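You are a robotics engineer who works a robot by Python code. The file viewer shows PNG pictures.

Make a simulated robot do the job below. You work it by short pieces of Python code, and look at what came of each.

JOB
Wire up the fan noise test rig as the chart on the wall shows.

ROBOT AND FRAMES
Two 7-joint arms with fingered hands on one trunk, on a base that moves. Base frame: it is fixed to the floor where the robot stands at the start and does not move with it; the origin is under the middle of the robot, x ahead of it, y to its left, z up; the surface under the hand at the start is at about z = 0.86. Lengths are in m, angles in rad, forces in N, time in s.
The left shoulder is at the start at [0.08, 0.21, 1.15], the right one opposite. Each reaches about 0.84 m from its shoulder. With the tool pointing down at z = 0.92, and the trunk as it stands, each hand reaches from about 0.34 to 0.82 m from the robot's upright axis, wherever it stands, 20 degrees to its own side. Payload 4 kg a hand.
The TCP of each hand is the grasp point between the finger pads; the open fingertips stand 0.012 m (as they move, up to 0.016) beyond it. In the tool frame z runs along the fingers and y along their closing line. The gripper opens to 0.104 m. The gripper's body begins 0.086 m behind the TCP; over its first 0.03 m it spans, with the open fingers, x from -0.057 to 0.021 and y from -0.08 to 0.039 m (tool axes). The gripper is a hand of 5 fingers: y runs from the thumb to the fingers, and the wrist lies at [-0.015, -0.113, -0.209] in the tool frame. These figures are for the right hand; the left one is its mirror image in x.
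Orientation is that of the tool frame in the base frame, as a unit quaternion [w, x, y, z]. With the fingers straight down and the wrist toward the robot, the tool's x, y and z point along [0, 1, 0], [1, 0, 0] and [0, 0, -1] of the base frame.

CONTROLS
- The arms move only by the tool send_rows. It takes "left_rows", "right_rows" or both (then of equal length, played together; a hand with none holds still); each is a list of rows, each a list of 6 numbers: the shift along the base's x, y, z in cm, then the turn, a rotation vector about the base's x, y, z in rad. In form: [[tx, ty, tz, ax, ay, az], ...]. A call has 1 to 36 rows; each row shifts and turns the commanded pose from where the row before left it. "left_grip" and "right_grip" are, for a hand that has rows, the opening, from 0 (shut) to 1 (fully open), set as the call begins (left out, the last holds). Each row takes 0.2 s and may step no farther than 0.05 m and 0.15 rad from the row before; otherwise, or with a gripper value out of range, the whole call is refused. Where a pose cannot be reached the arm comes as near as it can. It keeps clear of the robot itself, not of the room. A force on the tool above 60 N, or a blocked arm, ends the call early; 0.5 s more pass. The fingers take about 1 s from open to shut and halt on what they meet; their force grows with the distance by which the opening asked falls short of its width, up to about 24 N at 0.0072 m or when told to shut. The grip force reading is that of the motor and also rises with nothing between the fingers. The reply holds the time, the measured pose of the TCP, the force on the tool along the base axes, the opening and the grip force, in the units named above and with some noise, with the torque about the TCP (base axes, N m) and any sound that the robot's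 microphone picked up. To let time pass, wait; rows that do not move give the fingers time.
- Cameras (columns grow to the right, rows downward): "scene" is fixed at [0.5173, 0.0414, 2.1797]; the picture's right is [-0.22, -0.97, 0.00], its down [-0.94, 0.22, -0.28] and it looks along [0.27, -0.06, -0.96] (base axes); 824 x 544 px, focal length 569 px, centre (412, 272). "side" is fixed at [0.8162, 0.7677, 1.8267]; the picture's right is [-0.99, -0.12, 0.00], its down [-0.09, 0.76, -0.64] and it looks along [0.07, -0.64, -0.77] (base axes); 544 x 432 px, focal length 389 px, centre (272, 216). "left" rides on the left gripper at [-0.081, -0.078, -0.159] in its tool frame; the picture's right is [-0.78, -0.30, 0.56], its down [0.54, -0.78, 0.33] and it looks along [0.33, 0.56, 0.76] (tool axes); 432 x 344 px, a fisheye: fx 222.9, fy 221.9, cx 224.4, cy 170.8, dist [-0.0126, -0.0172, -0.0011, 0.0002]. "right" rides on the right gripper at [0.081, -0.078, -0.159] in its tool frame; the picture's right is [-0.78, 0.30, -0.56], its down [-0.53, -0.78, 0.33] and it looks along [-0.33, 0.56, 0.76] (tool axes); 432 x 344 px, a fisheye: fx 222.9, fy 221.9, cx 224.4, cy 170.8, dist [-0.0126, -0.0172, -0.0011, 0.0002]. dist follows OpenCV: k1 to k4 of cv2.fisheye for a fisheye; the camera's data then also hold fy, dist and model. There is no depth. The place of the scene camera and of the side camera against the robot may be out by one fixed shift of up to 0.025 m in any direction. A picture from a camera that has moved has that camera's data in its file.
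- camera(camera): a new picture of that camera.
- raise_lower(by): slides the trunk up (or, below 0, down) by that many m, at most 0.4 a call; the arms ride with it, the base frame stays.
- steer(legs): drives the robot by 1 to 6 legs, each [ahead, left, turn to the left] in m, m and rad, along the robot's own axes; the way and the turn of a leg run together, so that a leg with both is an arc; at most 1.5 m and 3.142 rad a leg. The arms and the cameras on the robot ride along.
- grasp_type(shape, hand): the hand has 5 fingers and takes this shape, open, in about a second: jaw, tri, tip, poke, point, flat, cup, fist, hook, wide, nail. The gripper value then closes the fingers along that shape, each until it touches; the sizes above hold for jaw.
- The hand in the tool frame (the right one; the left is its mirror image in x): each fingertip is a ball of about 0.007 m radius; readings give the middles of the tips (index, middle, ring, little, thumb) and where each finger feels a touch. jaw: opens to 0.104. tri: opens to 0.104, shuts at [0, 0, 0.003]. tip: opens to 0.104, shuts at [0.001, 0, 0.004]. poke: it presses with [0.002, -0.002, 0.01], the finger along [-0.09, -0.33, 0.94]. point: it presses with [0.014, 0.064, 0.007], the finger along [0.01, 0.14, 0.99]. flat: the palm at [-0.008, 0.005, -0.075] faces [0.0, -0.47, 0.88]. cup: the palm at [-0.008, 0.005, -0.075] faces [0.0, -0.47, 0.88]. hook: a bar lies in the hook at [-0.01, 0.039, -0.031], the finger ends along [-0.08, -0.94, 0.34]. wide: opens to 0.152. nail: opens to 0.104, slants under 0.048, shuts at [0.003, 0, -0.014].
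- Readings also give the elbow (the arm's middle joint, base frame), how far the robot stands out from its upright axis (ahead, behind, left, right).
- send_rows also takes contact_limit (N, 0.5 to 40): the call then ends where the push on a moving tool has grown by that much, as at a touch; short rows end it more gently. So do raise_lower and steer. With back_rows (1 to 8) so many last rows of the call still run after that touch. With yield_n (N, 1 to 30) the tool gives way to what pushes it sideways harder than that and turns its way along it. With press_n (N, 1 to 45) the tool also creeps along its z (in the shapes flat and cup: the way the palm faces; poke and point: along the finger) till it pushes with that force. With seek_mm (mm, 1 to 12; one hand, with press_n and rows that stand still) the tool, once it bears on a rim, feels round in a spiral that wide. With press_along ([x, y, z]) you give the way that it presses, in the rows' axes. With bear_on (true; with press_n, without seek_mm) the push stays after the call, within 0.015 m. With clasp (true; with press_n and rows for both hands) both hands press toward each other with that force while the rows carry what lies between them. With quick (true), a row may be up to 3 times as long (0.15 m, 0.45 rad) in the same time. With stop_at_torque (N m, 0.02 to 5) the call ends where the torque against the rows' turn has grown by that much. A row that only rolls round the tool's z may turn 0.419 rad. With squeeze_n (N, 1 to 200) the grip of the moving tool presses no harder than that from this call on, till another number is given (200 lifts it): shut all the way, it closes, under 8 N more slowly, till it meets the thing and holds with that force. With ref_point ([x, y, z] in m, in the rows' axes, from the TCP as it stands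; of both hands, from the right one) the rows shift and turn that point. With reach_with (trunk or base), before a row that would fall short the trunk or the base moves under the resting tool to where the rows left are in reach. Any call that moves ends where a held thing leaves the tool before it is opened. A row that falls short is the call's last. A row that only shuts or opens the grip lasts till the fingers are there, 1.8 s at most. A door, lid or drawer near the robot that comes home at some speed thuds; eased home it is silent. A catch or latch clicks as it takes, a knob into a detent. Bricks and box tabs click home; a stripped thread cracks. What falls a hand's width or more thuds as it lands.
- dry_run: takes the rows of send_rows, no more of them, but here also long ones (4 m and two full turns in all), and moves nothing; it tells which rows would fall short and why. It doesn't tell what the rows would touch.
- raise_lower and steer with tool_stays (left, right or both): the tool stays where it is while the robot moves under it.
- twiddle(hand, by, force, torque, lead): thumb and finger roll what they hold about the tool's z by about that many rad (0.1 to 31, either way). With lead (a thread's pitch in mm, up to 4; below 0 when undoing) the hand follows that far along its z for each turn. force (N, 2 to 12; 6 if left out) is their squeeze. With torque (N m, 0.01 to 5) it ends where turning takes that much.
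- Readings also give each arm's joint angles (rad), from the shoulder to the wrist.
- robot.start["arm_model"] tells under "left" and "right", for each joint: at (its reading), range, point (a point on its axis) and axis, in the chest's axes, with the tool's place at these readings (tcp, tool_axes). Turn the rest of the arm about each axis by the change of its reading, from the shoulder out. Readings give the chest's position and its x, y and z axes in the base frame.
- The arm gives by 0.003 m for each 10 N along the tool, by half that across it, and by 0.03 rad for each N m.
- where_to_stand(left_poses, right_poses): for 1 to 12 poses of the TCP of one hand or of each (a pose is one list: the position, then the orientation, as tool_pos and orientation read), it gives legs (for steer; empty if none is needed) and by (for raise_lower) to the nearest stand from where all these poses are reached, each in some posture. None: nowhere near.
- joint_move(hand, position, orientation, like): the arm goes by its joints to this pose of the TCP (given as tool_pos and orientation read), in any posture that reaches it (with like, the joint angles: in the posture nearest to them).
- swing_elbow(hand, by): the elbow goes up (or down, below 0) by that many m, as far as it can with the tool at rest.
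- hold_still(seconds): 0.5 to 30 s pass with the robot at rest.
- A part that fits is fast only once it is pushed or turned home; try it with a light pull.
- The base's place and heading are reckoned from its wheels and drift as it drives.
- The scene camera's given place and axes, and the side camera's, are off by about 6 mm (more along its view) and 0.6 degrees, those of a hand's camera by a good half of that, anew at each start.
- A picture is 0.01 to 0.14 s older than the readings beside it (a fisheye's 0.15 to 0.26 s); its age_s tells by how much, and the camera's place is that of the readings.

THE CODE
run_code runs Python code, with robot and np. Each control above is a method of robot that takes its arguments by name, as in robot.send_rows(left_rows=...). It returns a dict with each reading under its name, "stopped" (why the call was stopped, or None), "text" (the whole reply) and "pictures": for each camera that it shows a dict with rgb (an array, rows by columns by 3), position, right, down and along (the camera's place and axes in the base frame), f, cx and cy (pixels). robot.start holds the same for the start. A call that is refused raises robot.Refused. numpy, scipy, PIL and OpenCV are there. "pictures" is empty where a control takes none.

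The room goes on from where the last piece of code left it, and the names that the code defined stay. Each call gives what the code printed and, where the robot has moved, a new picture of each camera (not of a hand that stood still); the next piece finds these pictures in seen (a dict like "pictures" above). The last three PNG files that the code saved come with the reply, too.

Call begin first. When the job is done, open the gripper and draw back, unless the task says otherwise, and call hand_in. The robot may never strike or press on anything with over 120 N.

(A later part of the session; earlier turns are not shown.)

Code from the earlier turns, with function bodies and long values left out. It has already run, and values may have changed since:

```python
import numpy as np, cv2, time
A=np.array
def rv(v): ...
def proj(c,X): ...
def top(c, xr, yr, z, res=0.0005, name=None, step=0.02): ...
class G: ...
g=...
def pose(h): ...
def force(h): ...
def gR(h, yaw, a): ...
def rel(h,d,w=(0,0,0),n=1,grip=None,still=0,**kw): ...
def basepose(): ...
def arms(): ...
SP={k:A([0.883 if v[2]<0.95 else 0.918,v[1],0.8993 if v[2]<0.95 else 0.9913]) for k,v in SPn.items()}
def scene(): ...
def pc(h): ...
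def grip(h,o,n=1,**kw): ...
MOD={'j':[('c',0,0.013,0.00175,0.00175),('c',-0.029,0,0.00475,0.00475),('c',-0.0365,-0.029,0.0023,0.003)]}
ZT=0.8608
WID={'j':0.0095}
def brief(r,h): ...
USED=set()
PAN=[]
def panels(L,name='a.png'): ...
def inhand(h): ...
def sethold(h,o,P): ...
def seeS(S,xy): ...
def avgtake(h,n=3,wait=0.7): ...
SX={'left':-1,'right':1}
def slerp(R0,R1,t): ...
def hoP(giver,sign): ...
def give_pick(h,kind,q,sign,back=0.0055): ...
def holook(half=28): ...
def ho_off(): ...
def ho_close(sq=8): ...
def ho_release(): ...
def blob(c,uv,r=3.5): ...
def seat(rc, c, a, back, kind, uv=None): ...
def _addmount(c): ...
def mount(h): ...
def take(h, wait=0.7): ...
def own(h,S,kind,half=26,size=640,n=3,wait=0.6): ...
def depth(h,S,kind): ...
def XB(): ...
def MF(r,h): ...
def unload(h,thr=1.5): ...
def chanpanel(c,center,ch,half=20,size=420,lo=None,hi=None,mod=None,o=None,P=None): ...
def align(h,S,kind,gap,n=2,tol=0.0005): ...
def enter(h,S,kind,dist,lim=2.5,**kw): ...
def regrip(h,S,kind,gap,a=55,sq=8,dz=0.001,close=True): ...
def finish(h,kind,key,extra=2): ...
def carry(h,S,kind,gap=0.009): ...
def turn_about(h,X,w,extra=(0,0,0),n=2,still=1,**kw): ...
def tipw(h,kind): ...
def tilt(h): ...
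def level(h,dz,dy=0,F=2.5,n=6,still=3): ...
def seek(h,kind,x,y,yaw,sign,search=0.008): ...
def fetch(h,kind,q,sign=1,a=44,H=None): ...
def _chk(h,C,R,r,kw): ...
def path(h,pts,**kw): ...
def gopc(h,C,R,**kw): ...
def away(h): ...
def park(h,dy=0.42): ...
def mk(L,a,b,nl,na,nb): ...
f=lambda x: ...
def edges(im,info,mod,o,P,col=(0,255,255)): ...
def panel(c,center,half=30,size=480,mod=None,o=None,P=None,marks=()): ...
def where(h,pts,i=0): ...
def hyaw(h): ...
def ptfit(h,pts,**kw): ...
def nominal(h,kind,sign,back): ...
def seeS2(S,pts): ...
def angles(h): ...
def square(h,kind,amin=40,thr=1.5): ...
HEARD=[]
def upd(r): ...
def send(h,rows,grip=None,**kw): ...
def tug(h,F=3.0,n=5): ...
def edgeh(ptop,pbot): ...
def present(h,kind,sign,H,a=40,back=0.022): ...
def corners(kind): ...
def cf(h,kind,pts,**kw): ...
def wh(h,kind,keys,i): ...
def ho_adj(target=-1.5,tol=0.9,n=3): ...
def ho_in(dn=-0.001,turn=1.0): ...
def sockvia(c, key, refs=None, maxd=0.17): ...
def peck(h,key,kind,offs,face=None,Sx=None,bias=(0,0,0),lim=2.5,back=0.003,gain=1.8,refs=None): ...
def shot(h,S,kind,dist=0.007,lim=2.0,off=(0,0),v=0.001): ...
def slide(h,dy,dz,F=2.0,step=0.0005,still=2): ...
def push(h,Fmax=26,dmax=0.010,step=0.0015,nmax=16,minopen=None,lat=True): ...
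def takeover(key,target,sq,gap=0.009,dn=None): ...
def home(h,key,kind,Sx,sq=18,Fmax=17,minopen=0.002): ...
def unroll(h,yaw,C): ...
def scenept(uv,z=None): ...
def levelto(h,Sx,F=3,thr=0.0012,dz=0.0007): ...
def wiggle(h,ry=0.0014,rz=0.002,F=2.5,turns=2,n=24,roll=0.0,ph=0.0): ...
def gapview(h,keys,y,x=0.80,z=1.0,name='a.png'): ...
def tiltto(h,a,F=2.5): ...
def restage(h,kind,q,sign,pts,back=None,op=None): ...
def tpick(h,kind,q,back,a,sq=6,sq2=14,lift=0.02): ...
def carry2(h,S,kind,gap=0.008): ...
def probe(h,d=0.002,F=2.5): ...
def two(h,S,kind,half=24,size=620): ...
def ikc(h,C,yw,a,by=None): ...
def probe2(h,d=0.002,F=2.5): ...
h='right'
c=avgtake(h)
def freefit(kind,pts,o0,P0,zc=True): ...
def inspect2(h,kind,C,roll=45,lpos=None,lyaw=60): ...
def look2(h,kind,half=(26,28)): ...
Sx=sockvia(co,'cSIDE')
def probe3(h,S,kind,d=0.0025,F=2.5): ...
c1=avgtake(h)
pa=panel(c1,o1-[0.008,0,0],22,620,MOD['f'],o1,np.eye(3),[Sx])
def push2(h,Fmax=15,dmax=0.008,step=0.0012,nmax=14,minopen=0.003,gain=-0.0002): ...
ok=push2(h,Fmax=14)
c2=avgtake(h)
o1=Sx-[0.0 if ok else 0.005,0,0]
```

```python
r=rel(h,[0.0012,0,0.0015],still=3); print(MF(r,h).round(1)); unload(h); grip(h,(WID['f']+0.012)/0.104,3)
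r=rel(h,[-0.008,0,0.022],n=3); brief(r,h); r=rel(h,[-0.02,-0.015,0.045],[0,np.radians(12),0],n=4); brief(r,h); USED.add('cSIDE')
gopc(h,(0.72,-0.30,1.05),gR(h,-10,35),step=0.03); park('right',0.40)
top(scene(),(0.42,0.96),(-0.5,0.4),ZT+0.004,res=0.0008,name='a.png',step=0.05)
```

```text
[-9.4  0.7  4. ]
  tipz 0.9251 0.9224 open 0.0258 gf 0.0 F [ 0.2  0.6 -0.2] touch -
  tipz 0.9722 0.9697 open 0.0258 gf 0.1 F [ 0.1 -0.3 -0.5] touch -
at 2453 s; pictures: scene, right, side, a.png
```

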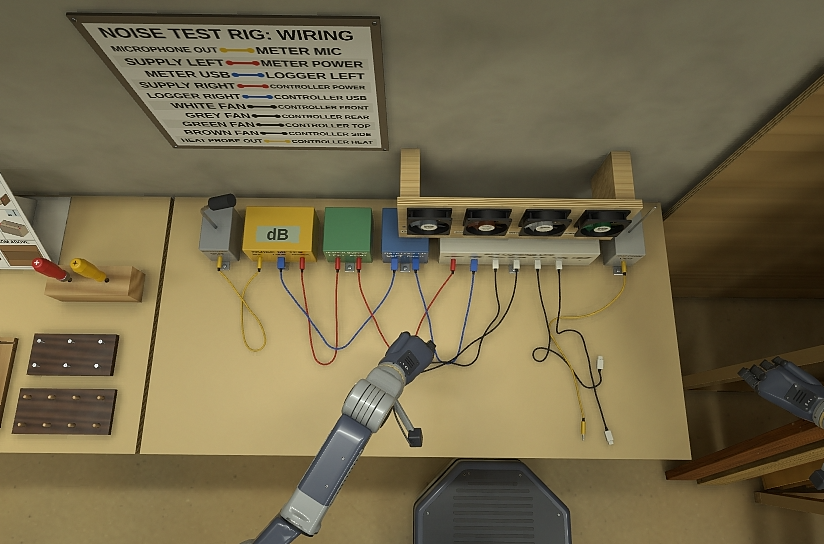

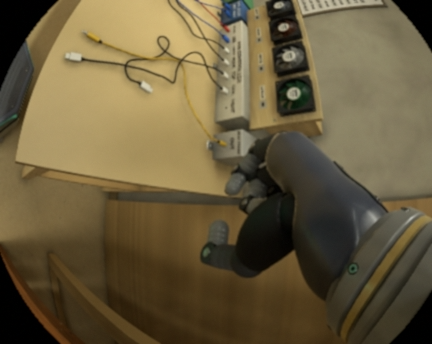

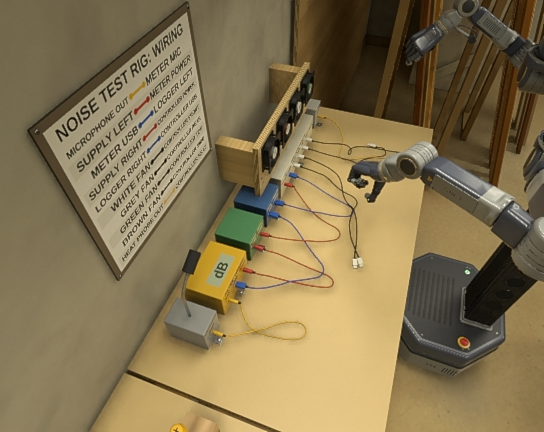

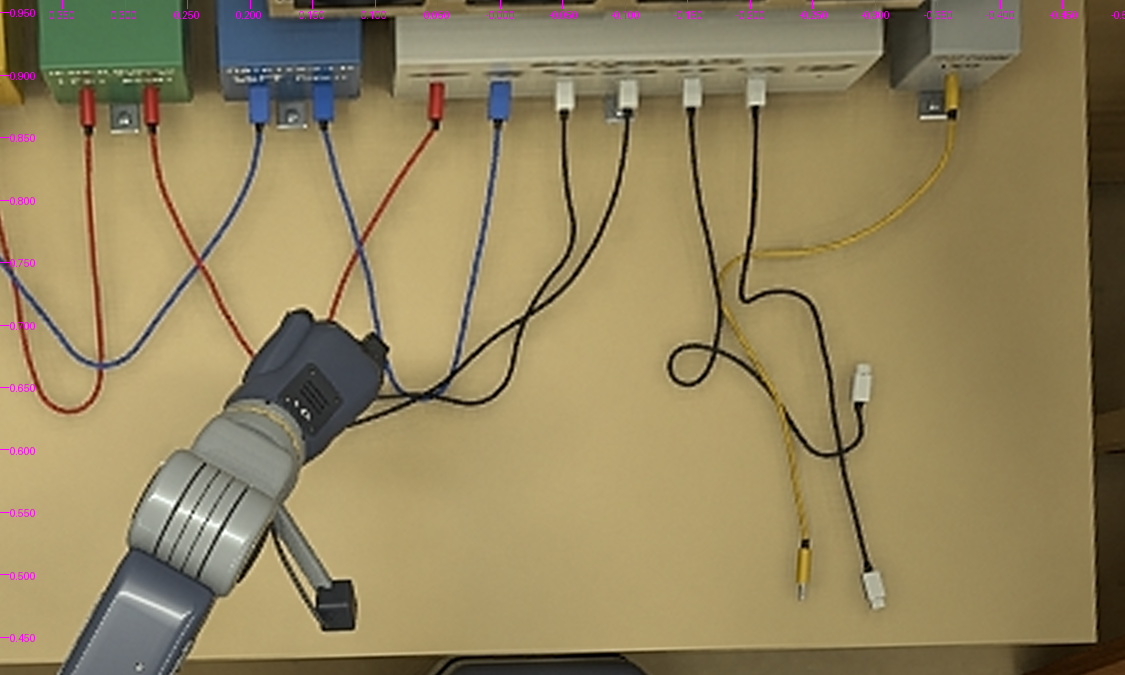

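```python
park('left',0.42)
for C,yw in [((0.52,-0.02,0.868),-70),((0.52,-0.02,0.868),-50),((0.52,-0.15,0.98),-35)]: print(C,yw,ikc('right',C,yw,0))
q=seek(h,'f',0.482,-0.304,-168,1,search=0.012); print(q)
```

```text
(0.52, -0.02, 0.868) -70 (0.47, array([ 1.17, -0.68, -1.78,  1.78, -0.75, -1.22,  0.07]), array([ 0.16, -0.18,  0.96]))
(0.52, -0.02, 0.868) -50 (0.62, array([ 0.15,  0.71, -1.44,  1.82,  0.27, -1.38,  0.77]), array([ 0.43, -0.39,  0.97]))
(0.52, -0.15, 0.98) -35 (0.38, array([ 0.67,  1.  , -1.35,  2.19,  0.94, -1.45,  0.35]), array([ 0.43, -0.51,  1.03]))
plug front [ 0.4727 -0.3074] yaw -167.0 cost 181
[   0.4727   -0.3074 -166.9989]
at 2459 s; pictures: scene, right, left, side, b.png
```

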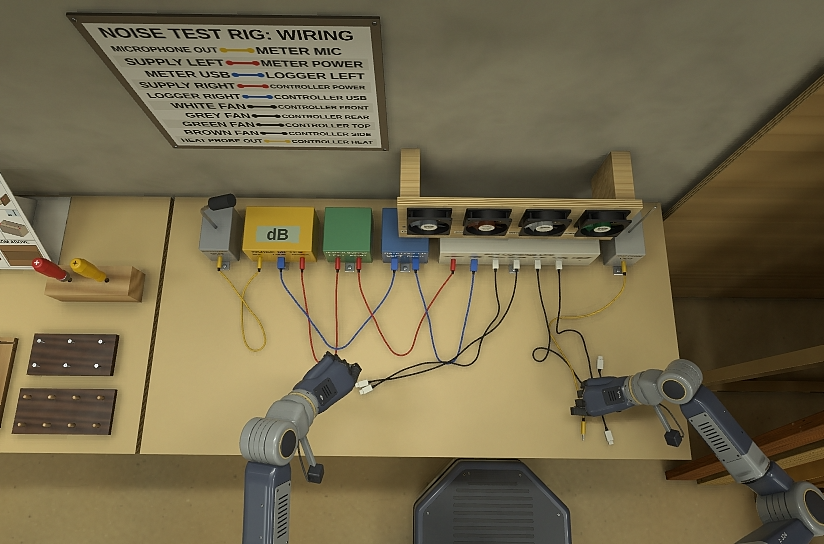

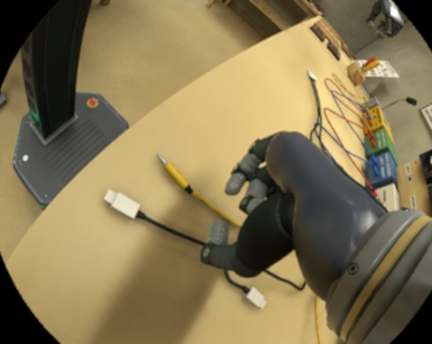

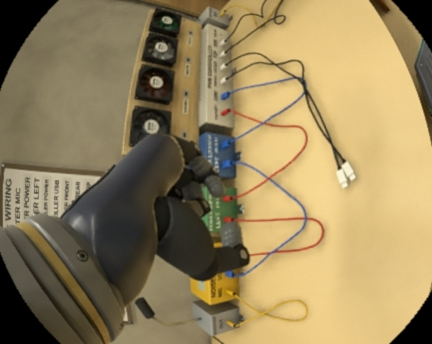

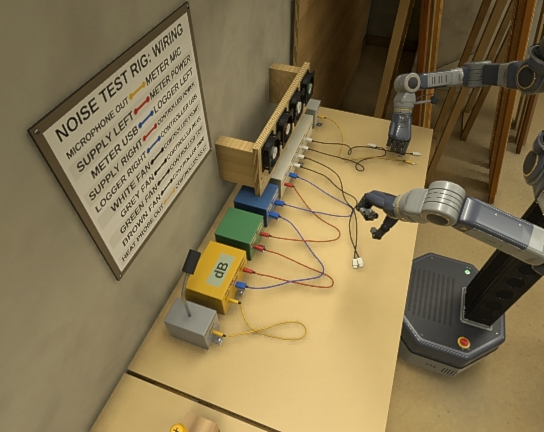

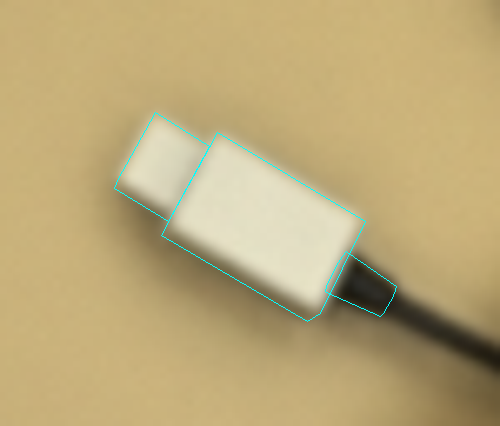

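```python
arms()
restage(h,'f',q,1,[(0.49,-0.30,0.93,5),(0.52,-0.26,1.06,-20),(0.53,-0.13,1.07,-45),(0.52,-0.03,0.98,-65),(0.515,-0.005,0.89,-75)])
gopc(h,(0.55,-0.12,1.05),gR(h,-50,10),step=0.04); park('right',0.40)
top(scene(),(0.42,0.96),(-0.5,0.4),ZT+0.004,res=0.0008,name='a.png',step=0.05)
```

```text
left tcp [0.588 0.296 1.089] elbow [0.195 0.381 1.21 ] q [1.653, 1.557, -1.337, 1.672, 1.963, -1.157, -1.208]
right tcp [ 0.545 -0.26   0.889] elbow [ 0.372 -0.559  1.07 ] q [0.97, 1.054, -1.555, 1.628, 1.653, -1.354, -1.187]
chest [ 0.1408 -0.1249  1.2168] base [ 0.1607 -0.1255  0.1474]
  tipz 0.8676 0.8680 open 0.0237 gf 0.0 F [-0.5  0.1  2.8] touch i[ 5.9 14.5 -7. ]
  tipz 0.8685 0.8685 open 0.0119 gf 5.1 F [-0.7  0.   2.4] touch i[ 3.1 10.  -9.9] t[  3.7  -7.5 -14.4]
  tipz 0.8860 0.8883 open 0.0114 gf 5.0 F [ 0.3  0.4 -0.5] touch i[  2.2   6.6 -13.6] t[  3.5  -7.6 -15.1]
  tipz 0.8880 0.8898 open 0.0102 gf 8.3 F [ 0.5  0.6 -0.4] touch i[  0.5   6.1 -11.2] t[  0.3  -8.1 -13.3]
lay at [ 0.5138 -0.006   0.8673] True
at 2489 s; pictures: scene, right, side, a.png
```

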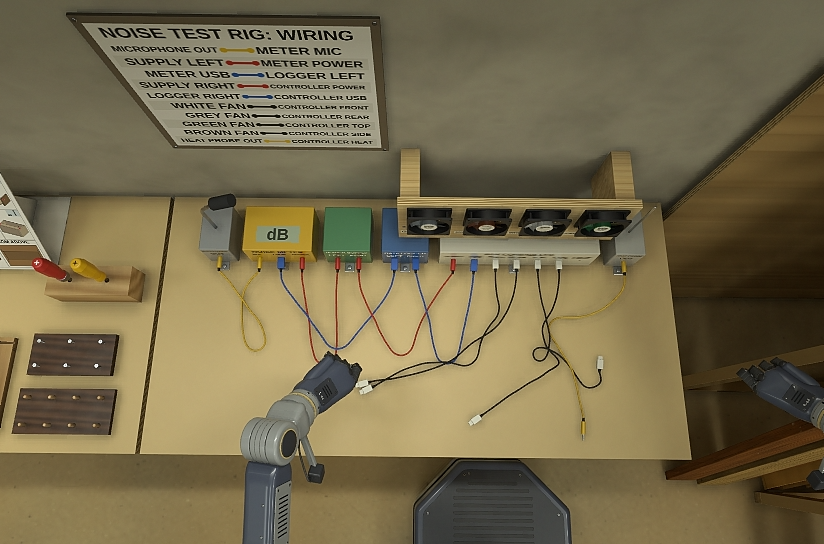

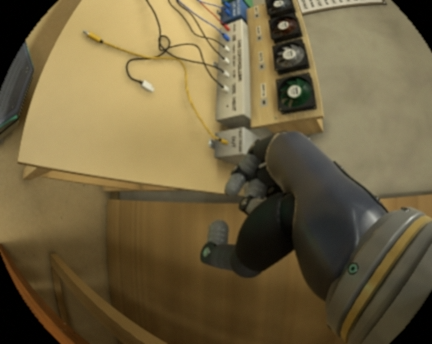

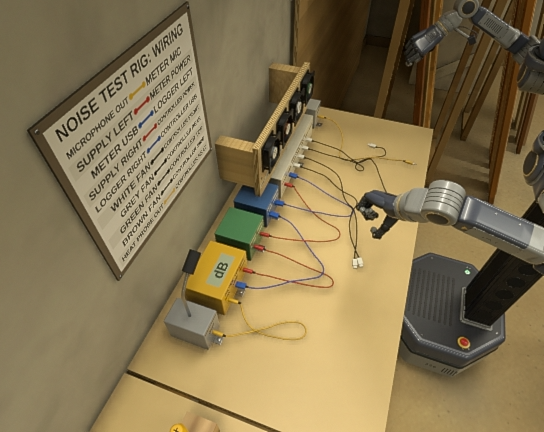

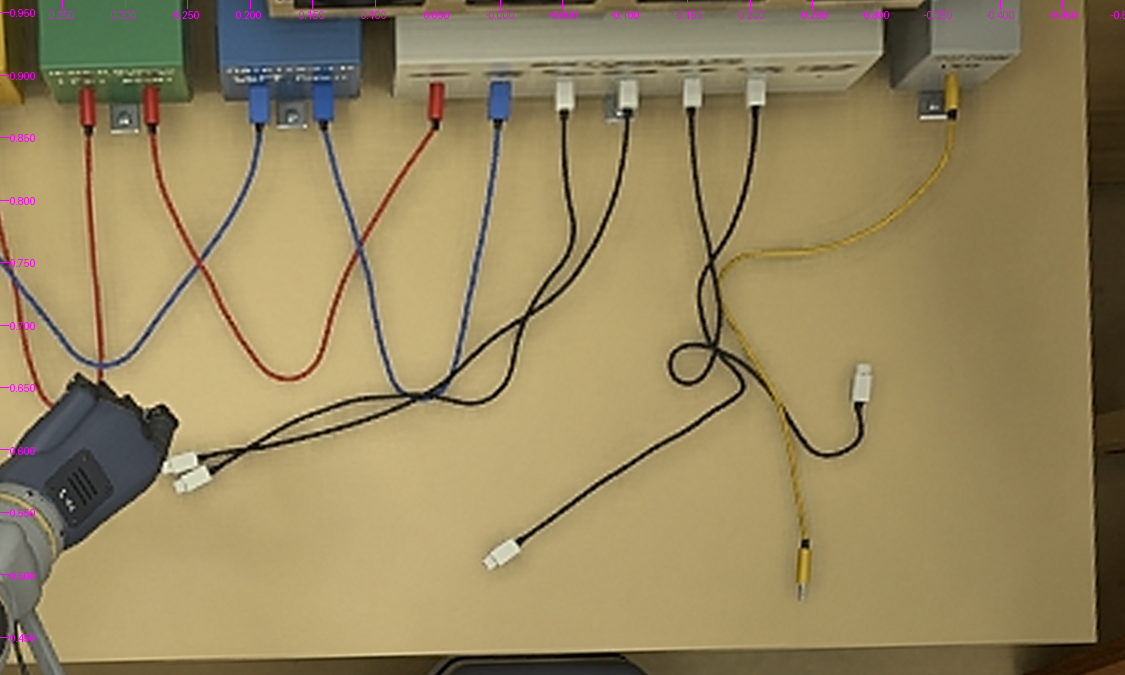

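```python
q=seek('left','j',0.492,-0.246,178,1,search=0.012); print(q)
b=basepose(); fetch('left','j',q,a=44,H=(0.69,b[1]-0.05,1.03))
for i in range(len(PAN)): where('left',[0.013,0,-0.029,-0.0365],i)
```

```text
plug front [ 0.4838 -0.2457] yaw 174.6 cost 206
[  0.4838  -0.2457 174.5995]
  tipz 0.8664 0.8680 open 0.0216 gf 0.2 F [-0.4  0.1  3.1] touch i[-5.8 14.8 -7.6]
  tipz 0.8666 0.8674 open 0.0050 gf 5.3 F [-0.6 -0.4  3.6] touch i[ -4.2   6.5 -10.3] t[ -3.7  -6.9 -14.8]
  tipz 0.8903 0.8912 open 0.0048 gf 5.4 F [-0.1  0.8  0.1] touch i[ -3.7   2.6 -11.7] t[ -2.2  -5.5 -13.5]
  tipz 1.0236 1.0392 open 0.0040 gf 7.6 F [-0.4  0.9 -0.9] touch i[-2.9  1.  -9.6] t[ -2.5  -7.2 -13.7]
low elbow [ 0.2939 -0.4971  0.9732]
low elbow [ 0.2913 -0.457   0.9463]
0.013 [367. 429.]
0 [330. 366.]
-0.029 [233. 196.]
-0.0365 [204. 145.]
0.013 [1109.  123.]
0 [977. 203.]
-0.029 [709. 361.]
-0.0365 [646. 398.]
at 2519 s; pictures: scene, right, left, side, b.png, a.png
```

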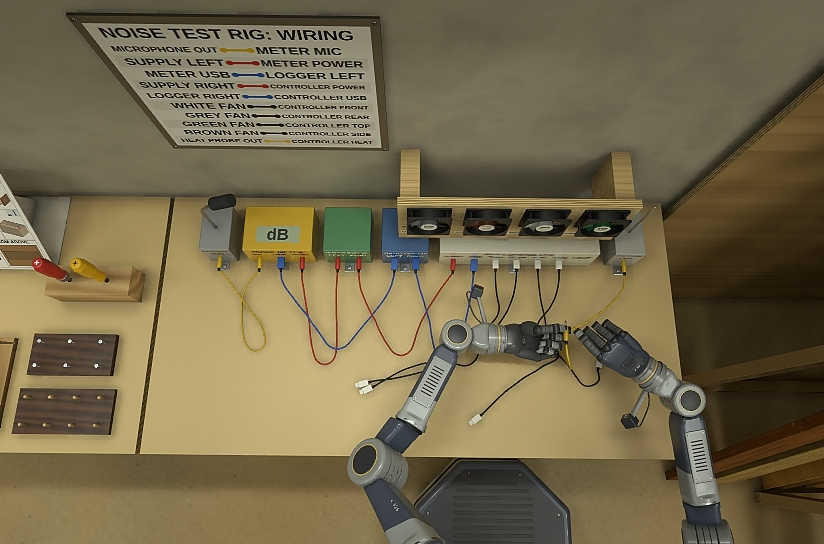

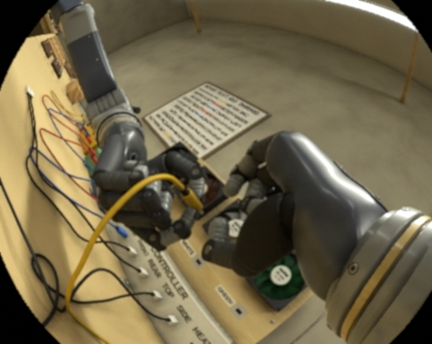

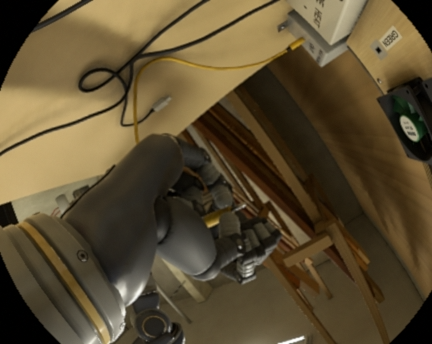

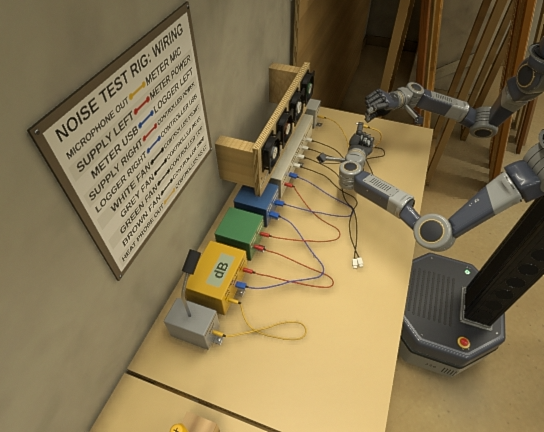

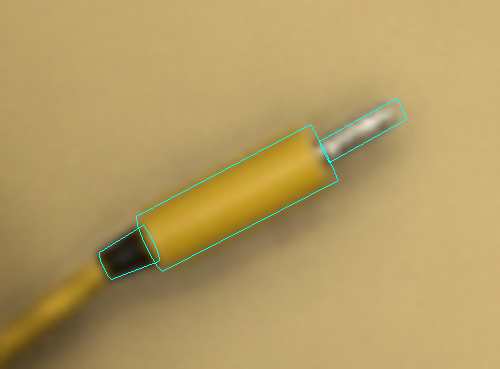

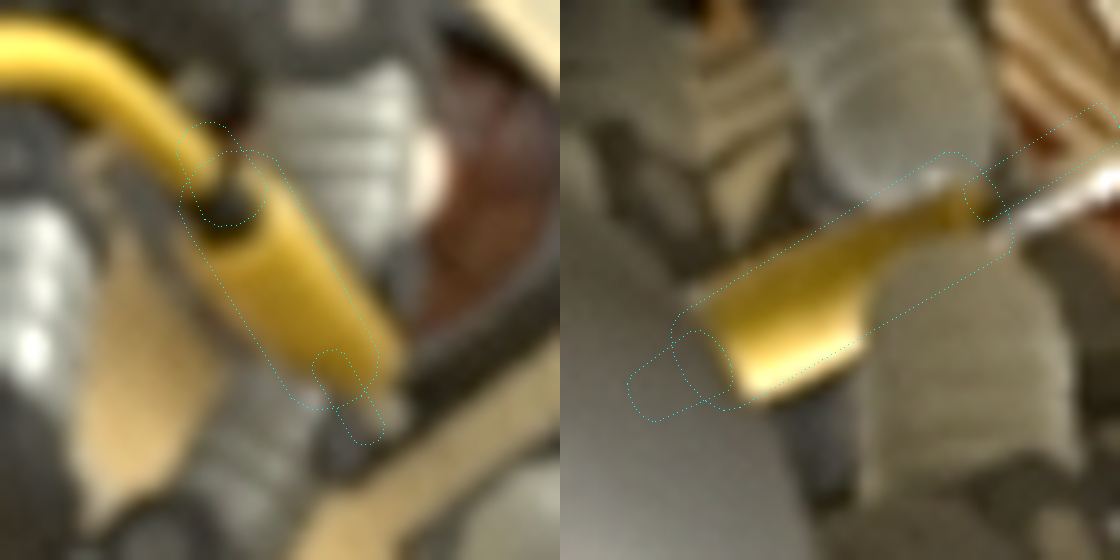

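```python
ptfit('left',[(-0.029,(230,214)),(0,(352,355)),(0.013,(395,410)),(0,(994,234)),(0.010,(1100,186)),(-0.026,(735,347))],sp=(0.003,0.002,0.002))
o,P=inhand('left'); w=P[:,0]*np.radians(-6); sethold('left',o,rv(w)@P)
ho_in(dn=-0.0007); ok=ho_adj(target=-1.0); print(ok); brief(g.st,'left'); brief(g.st,'right')
```

```text
pt fit shift [-0.4  1.2  1.6] pitch,yaw,roll [-2.4  5.9  0. ] res px [ 0.3 -0.7  0.1 -0.4  0.4 -0.6 -0.2 -0.5 -0.1 -0.5  0.  -0.7]
low elbow [ 0.2893 -0.454   0.945 ]
low elbow [ 0.294  -0.4484  0.9423]
seat [-1.9 -3.2] [219.5 202.1] [-0.9 -2.7 -2.1] [-0.  -0.3  0.2]
seat [-0.7 -1.9] [221.6 201.1] [-0.9 -0.  -0.3] [-0.1  0.6  0. ]
True
  tipz 1.0234 1.0395 open 0.0044 gf 7.6 F [-0.1  0.2 -0.1] touch i[ -3.3   1.  -12.1] t[ -4.   -6.4 -13.9]
  tipz 1.0465 1.0199 open 0.0212 gf 0.1 F [-0.1  0.6  0. ] touch i[  0.7   5.4 -10.2] t[  1.5  -8.  -13.1]
at 2523 s; pictures: scene, right, side, a.png
```

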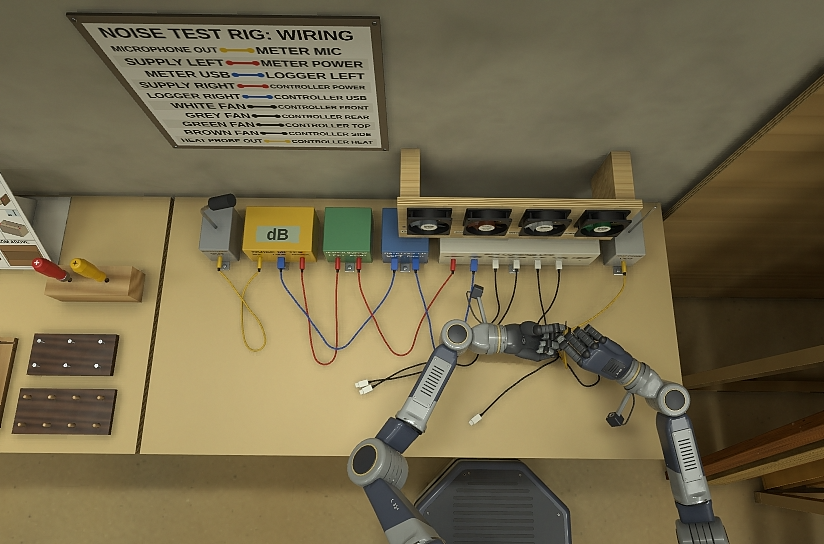

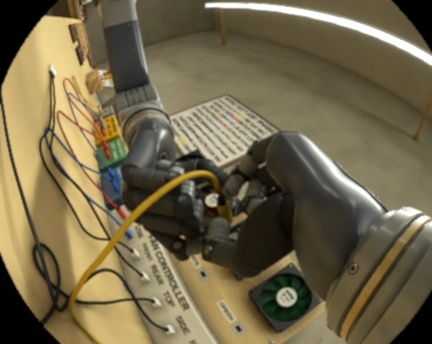

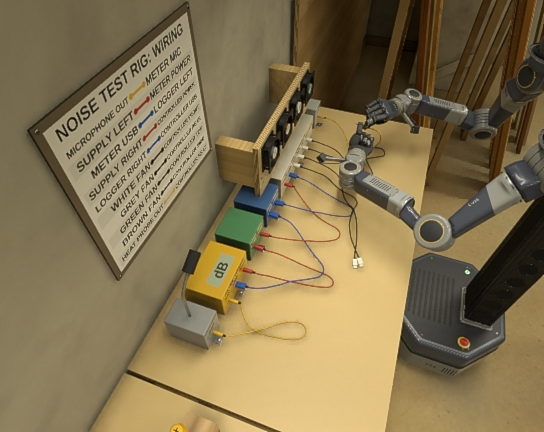

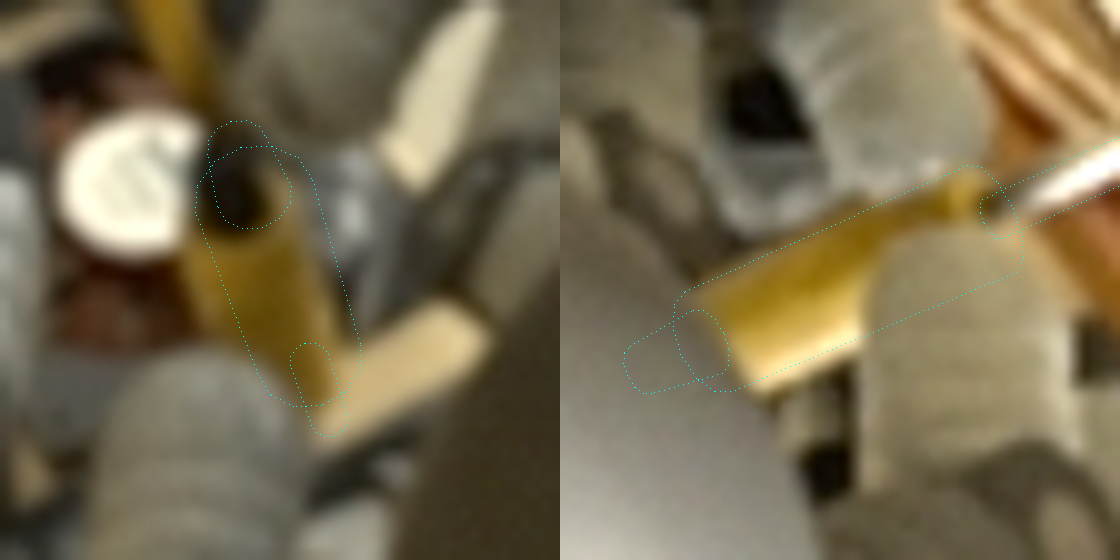

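```python
ho_close(9); ho_release(); h='right'
cr,cl=look2(h,'j',half=(26,34)); brief(g.st,h)
for i in (0,1): where(h,[0.013,0,-0.029,-0.0365],i)
```

```text
tipz 1.0389 1.0250 open 0.0052 gf 8.0 F [0.2 0.6 0.8] touch i[  2.3   3.6 -11.2] t[-0.5 -5.8 -9.5]
  tipz 1.0233 1.0372 open 0.0045 gf 7.9 F [ 1.5 -1.3 -1.2] touch i[ -2.5   3.1 -11.2] t[ -3.1  -5.6 -14. ]
  tipz 1.0379 1.0248 open 0.0040 gf 8.5 F [-0.3  0.4  0.7] touch i[ -0.2   3.4 -10.2] t[-0.5 -6.9 -9.3]
  tipz 1.0380 1.0249 open 0.0040 gf 8.9 F [0.5 0.  0. ] touch i[ 0.9  3.  -9.9] t[  0.2  -7.1 -10. ]
0.013 [362. 440.]
0 [337. 369.]
-0.029 [270. 176.]
-0.0365 [250. 116.]
0.013 [1109.  244.]
0 [999. 290.]
-0.029 [770. 381.]
-0.0365 [715. 402.]
at 2530 s; pictures: scene, right, left, side, a.png
```

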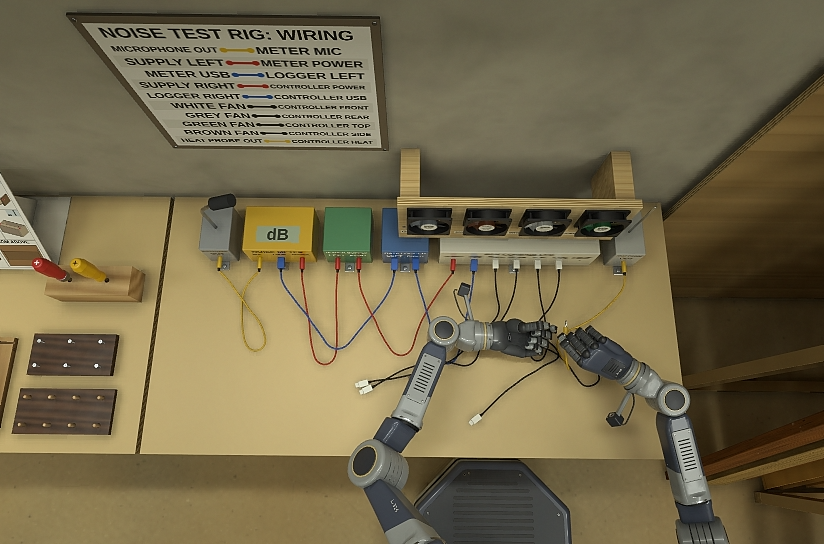

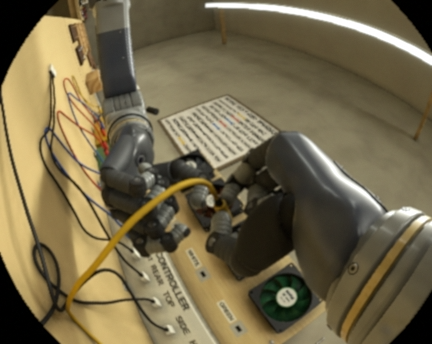

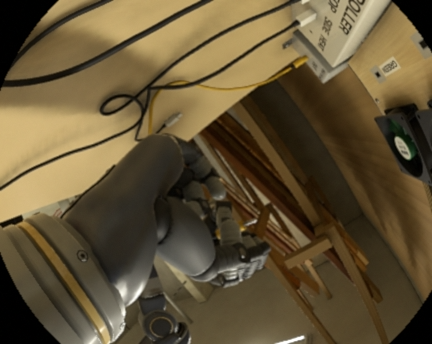

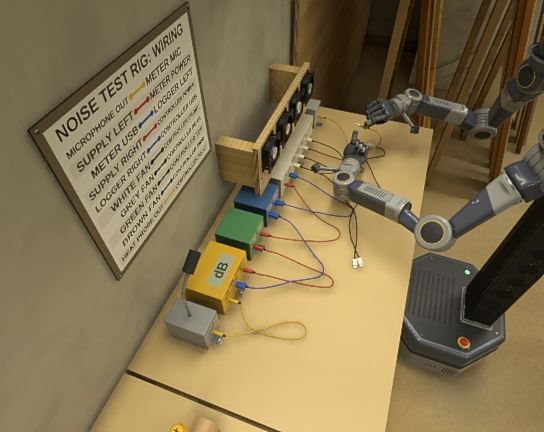

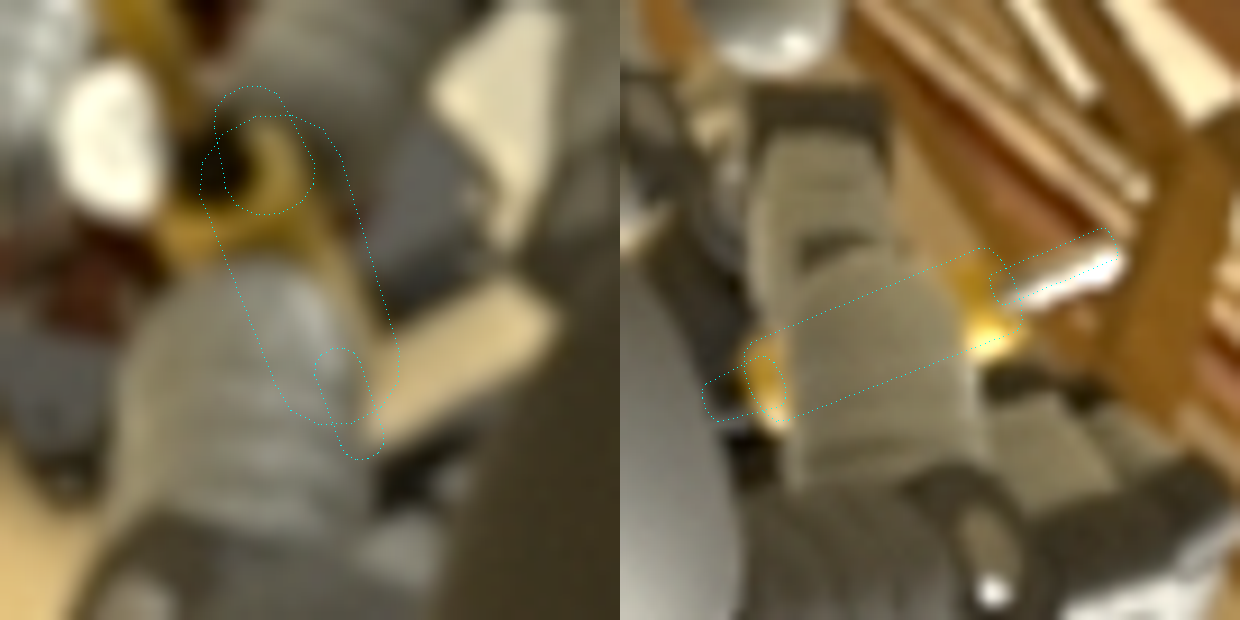

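```python
ptfit(h,[(-0.029,(228,186)),(0,(318,378)),(0.013,(1118,257)),(0,(1003,302)),(-0.029,(765,388))],sp=(0.003,0.002,0.003))
o,P=inhand(h); print('pinch in plug',(P.T@(pc(h)-o)*1e3).round(1))
gv='left'; gopc(gv,pc(gv)+[-0.10,-0.14*SX[gv],0.07],pose(gv)[1],step=0.04)
S=SP['cHEAT']; co=carry(h,S,'j',gap=0.009); print(tilt(h))
where(h,[0.013,0,-0.029,-0.0365],0); where(h,[0.013,0],1)
```

```text
pt fit shift [ 1.   0.4 -2.3] pitch,yaw,roll [-2.8  1.9  0. ] res px [ 0.6 -0.9  0.8 -1.6  0.  -0.6  0.  -1.1 -0.1 -1.6]
pinch in plug [-22.    1.7   2.6]
tip-socket mm [-8.8 -0.4 -0.3]
  tipz 0.8987 0.9029 open 0.0036 gf 8.7 F [0.2 0.1 0. ] touch i[  3.9   3.6 -13.1] t[  2.9  -6.5 -12.8]
41.61274689550151
0.013 [386. 441.]
0 [350. 370.]
-0.029 [254. 181.]
-0.0365 [225. 122.]
0.013 [968. 338.]
0 [902. 208.]
at 2537 s; pictures: scene, right, left, side, a.png
```

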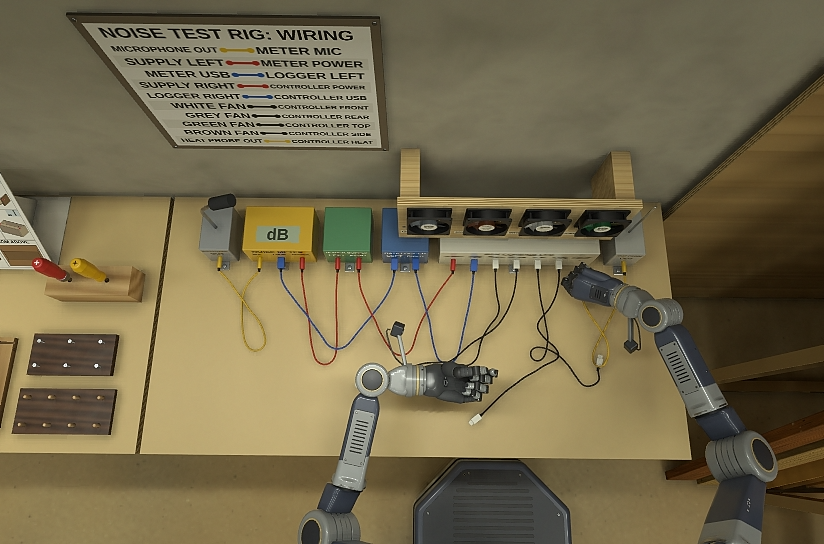

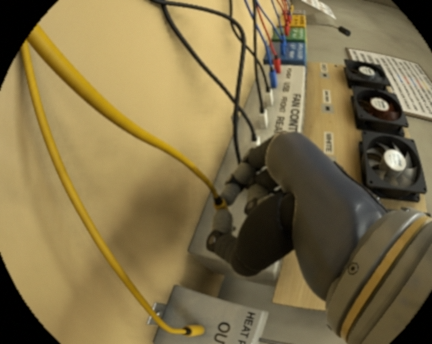

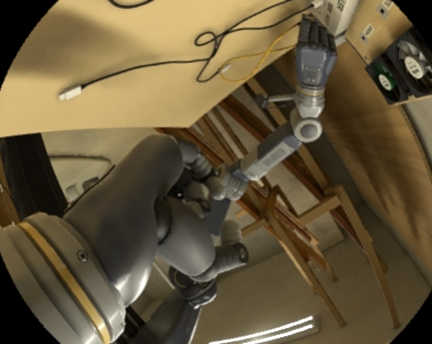

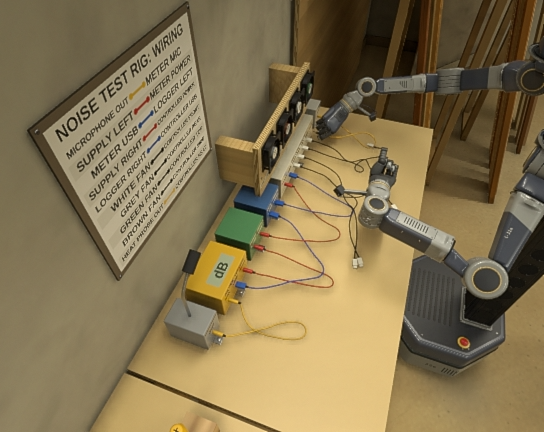

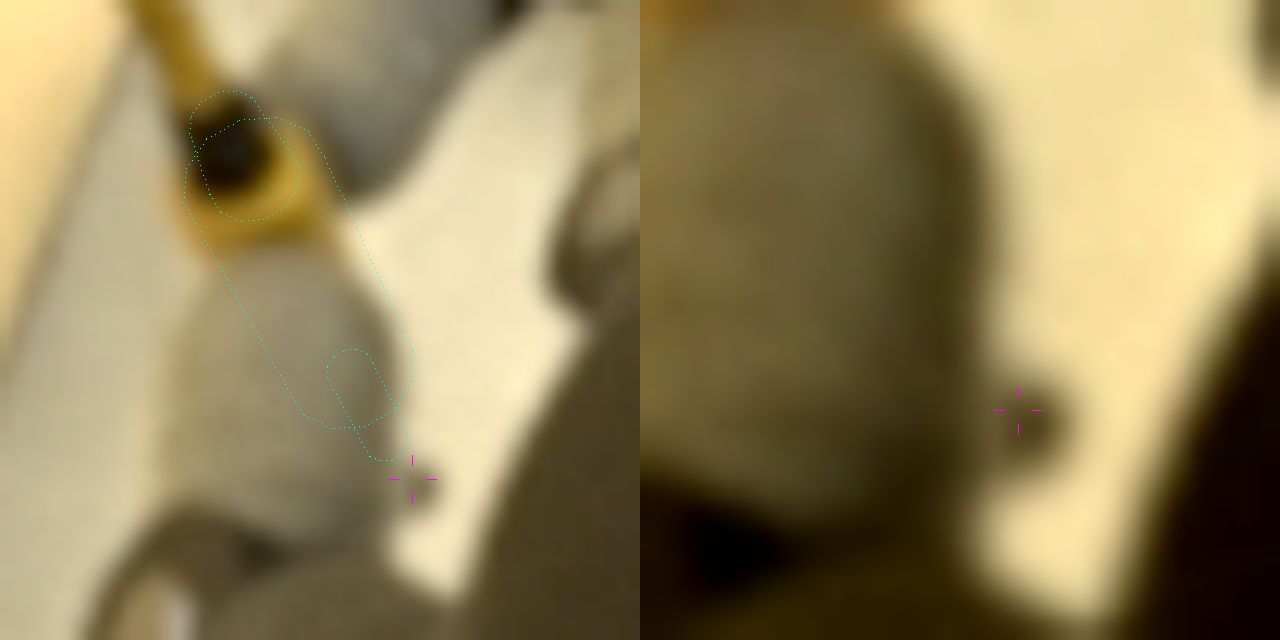

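```python
Sx=seeS(S,(1028,425))
unroll('left',45,(0.64,0.0,1.05))
cr,cl=inspect2(h,'j',(0.76,-0.26,0.955),roll=42,lpos=(0.76,-0.09,0.985))
for i in (0,1): where(h,[0.013,0,-0.029,-0.0365],i)
```

```text
socket seen off by [ 0.  -0.6  0.6]
low elbow [ 0.3585 -0.4801  0.981 ]
  tipz 0.9573 0.9466 open 0.0039 gf 9.1 F [-0.2  0.  -0.2] touch i[ 2.6  3.8 -9.8] t[  2.7  -6.  -12.8]
0.013 [374. 427.]
0 [339. 359.]
-0.029 [247. 175.]
-0.0365 [218. 118.]
0.013 [760. 288.]
0 [867. 306.]
-0.029 [1121.  355.]
-0.0365 [1191.  370.]
at 2547 s; pictures: scene, right, left, side, a.png
```

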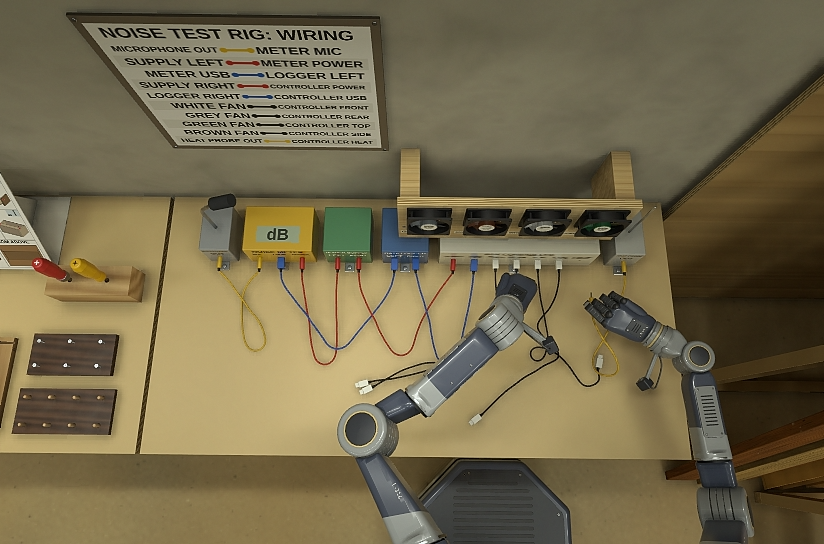

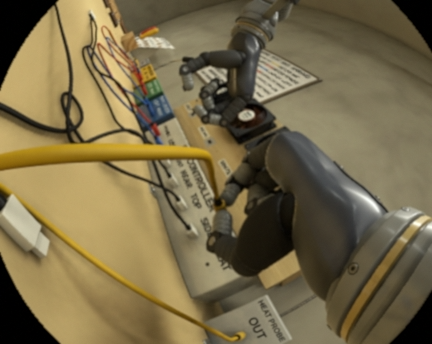

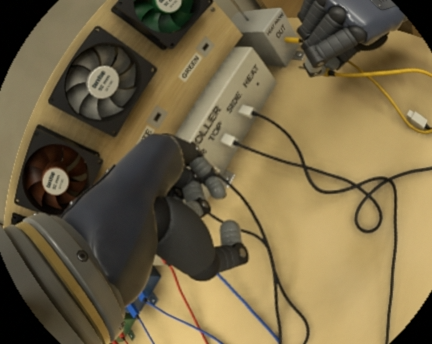

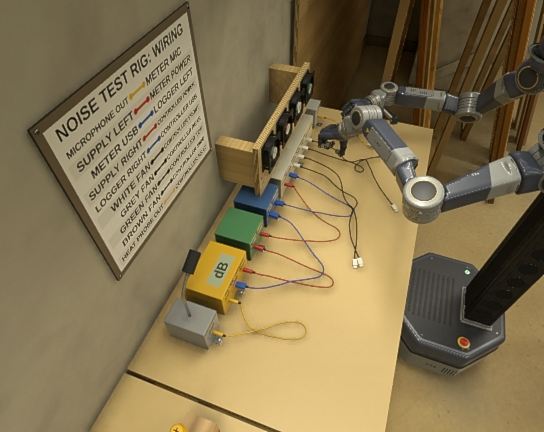

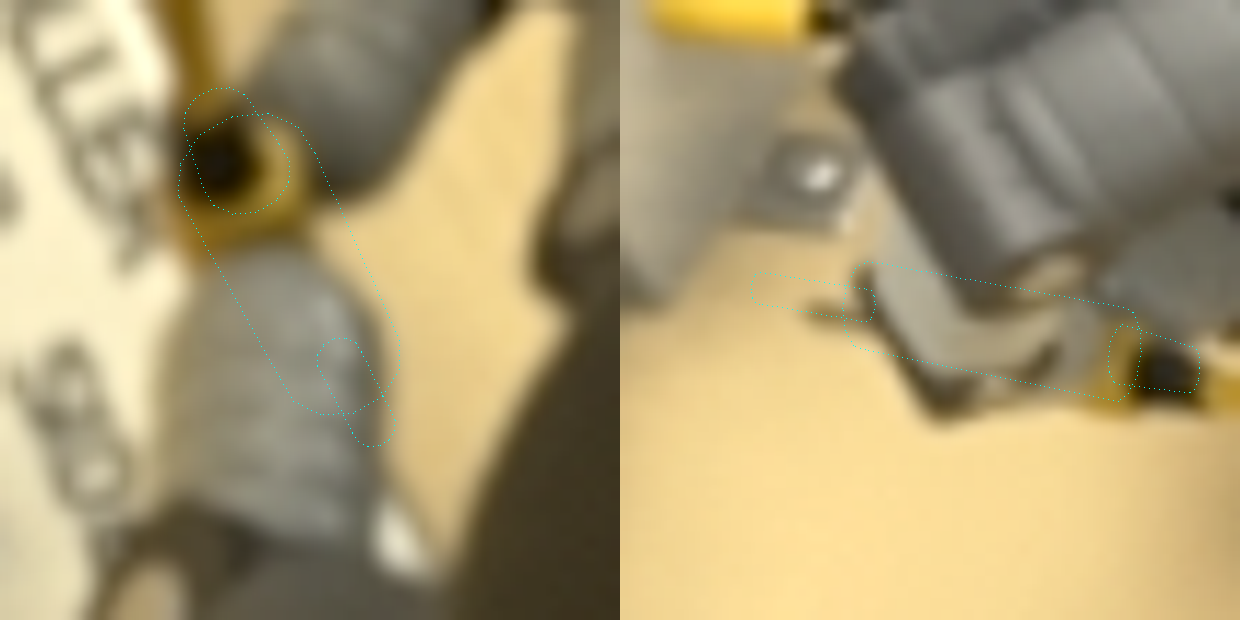

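```python
c0,box,s=PAN[0]; print('GREEN at',((proj(c0,SP['GREEN'])-box[:2]+0.5)*s).round(),'label',((proj(c0,SP['GREEN']+[0,0.03,0])-box[:2]+0.5)*s).round())
rel(h,[0,0,0.0],[0,np.radians(-12),0],n=3,still=1)
Rl=gR('left',45,0); gopc('left',(0.785,-0.11,0.95),Rl,step=0.02)
cr,cl=look2(h,'j',half=(30,30)); brief(g.st,h)
for i in (0,1): where(h,[0.013,0,-0.029,-0.0365],i)
```

```text
GREEN at [826. 600.] label [711. 412.]
right t=2548.8 p [ 0.772  -0.2556  0.9467] F [ 0.3 -0.2  0. ] M [0.   0.02 0.  ] open 0.0 gf 4.1 stop: stopped in row 4 (right hand): the held thing left the tool; the commanded pose is now the measured one
Traceback (most recent call last):
  File "code264", line 2, in <module>
    rel(h,[0,0,0.0],[0,np.radians(-12),0],n=3,still=1)
    ~~~^^^^^^^^^^^^^^^^^^^^^^^^^^^^^^^^^^^^^^^^^^^^^^^
  File "code145", line 11, in send
    show(h); raise Abort(r['stopped'])
             ^^^^^^^^^^^^^^^^^^^^^^^^^
Abort: stopped in row 4 (right hand): the held thing left the tool; the commanded pose is now the measured one
at 2549 s; pictures: scene, right, side
```

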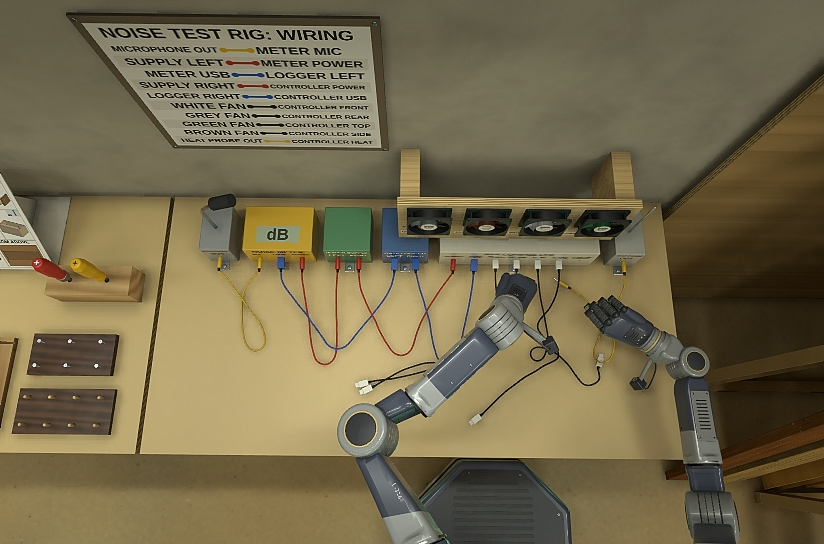

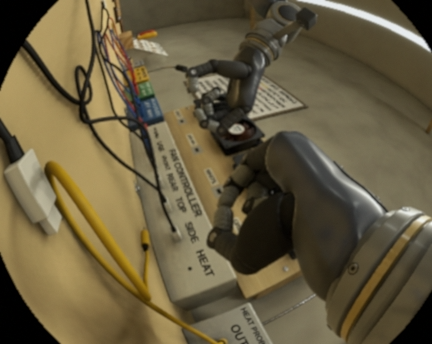

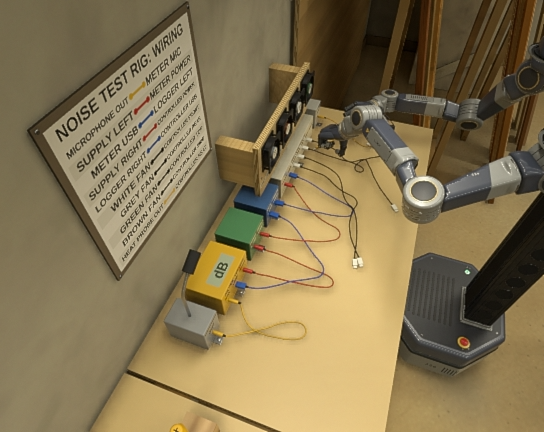

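```python
print(HEARD[-2:])
path('left',[((0.68,0.0,1.05),gR('left',45,5))],step=0.04); park('left',0.42)
rel(h,[0,0,0.04],n=2,grip=0.22); gopc(h,(0.76,-0.27,0.97),gR(h,10,20),step=0.03,astep=0.12); c=avgtake(h); g.c=c
top(c,(0.6,0.9),(-0.4,-0.1),ZT+0.004,res=0.0004,name='a.png')
```

```text
[(2302.5, 'heard: snap'), (2440.5, 'heard: snap')]
left t=2549.5 p [ 0.7581 -0.0856  0.9686] F [ 0.6 -0.3  0.1] M [ 0.01  0.   -0.01] open 0.0216 gf 0.0 stop: stopped in row 1 (right hand): the held thing left the tool; the commanded pose is now the measured one
Traceback (most recent call last):
  File "code265", line 2, in <module>
    path('left',[((0.68,0.0,1.05),gR('left',45,5))],step=0.04); park('left',0.42)
    ~~~~^^^^^^^^^^^^^^^^^^^^^^^^^^^^^^^^^^^^^^^^^^^^^^^^^^^^^^
  File "code120", line 8, in path
    r=_path0(h,pts,**kw); _chk(h,*pts[-1],r,kw); return r
  File "code25", line 8, in path
    r=send(h,rows[:36],**kw); rows=rows[36:]
  File "code145", line 11, in send
    show(h); raise Abort(r['stopped'])
             ^^^^^^^^^^^^^^^^^^^^^^^^^
Abort: stopped in row 1 (right hand): the held thing left the tool; the commanded pose is now the measured one
at 2550 s; pictures: scene, side
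```

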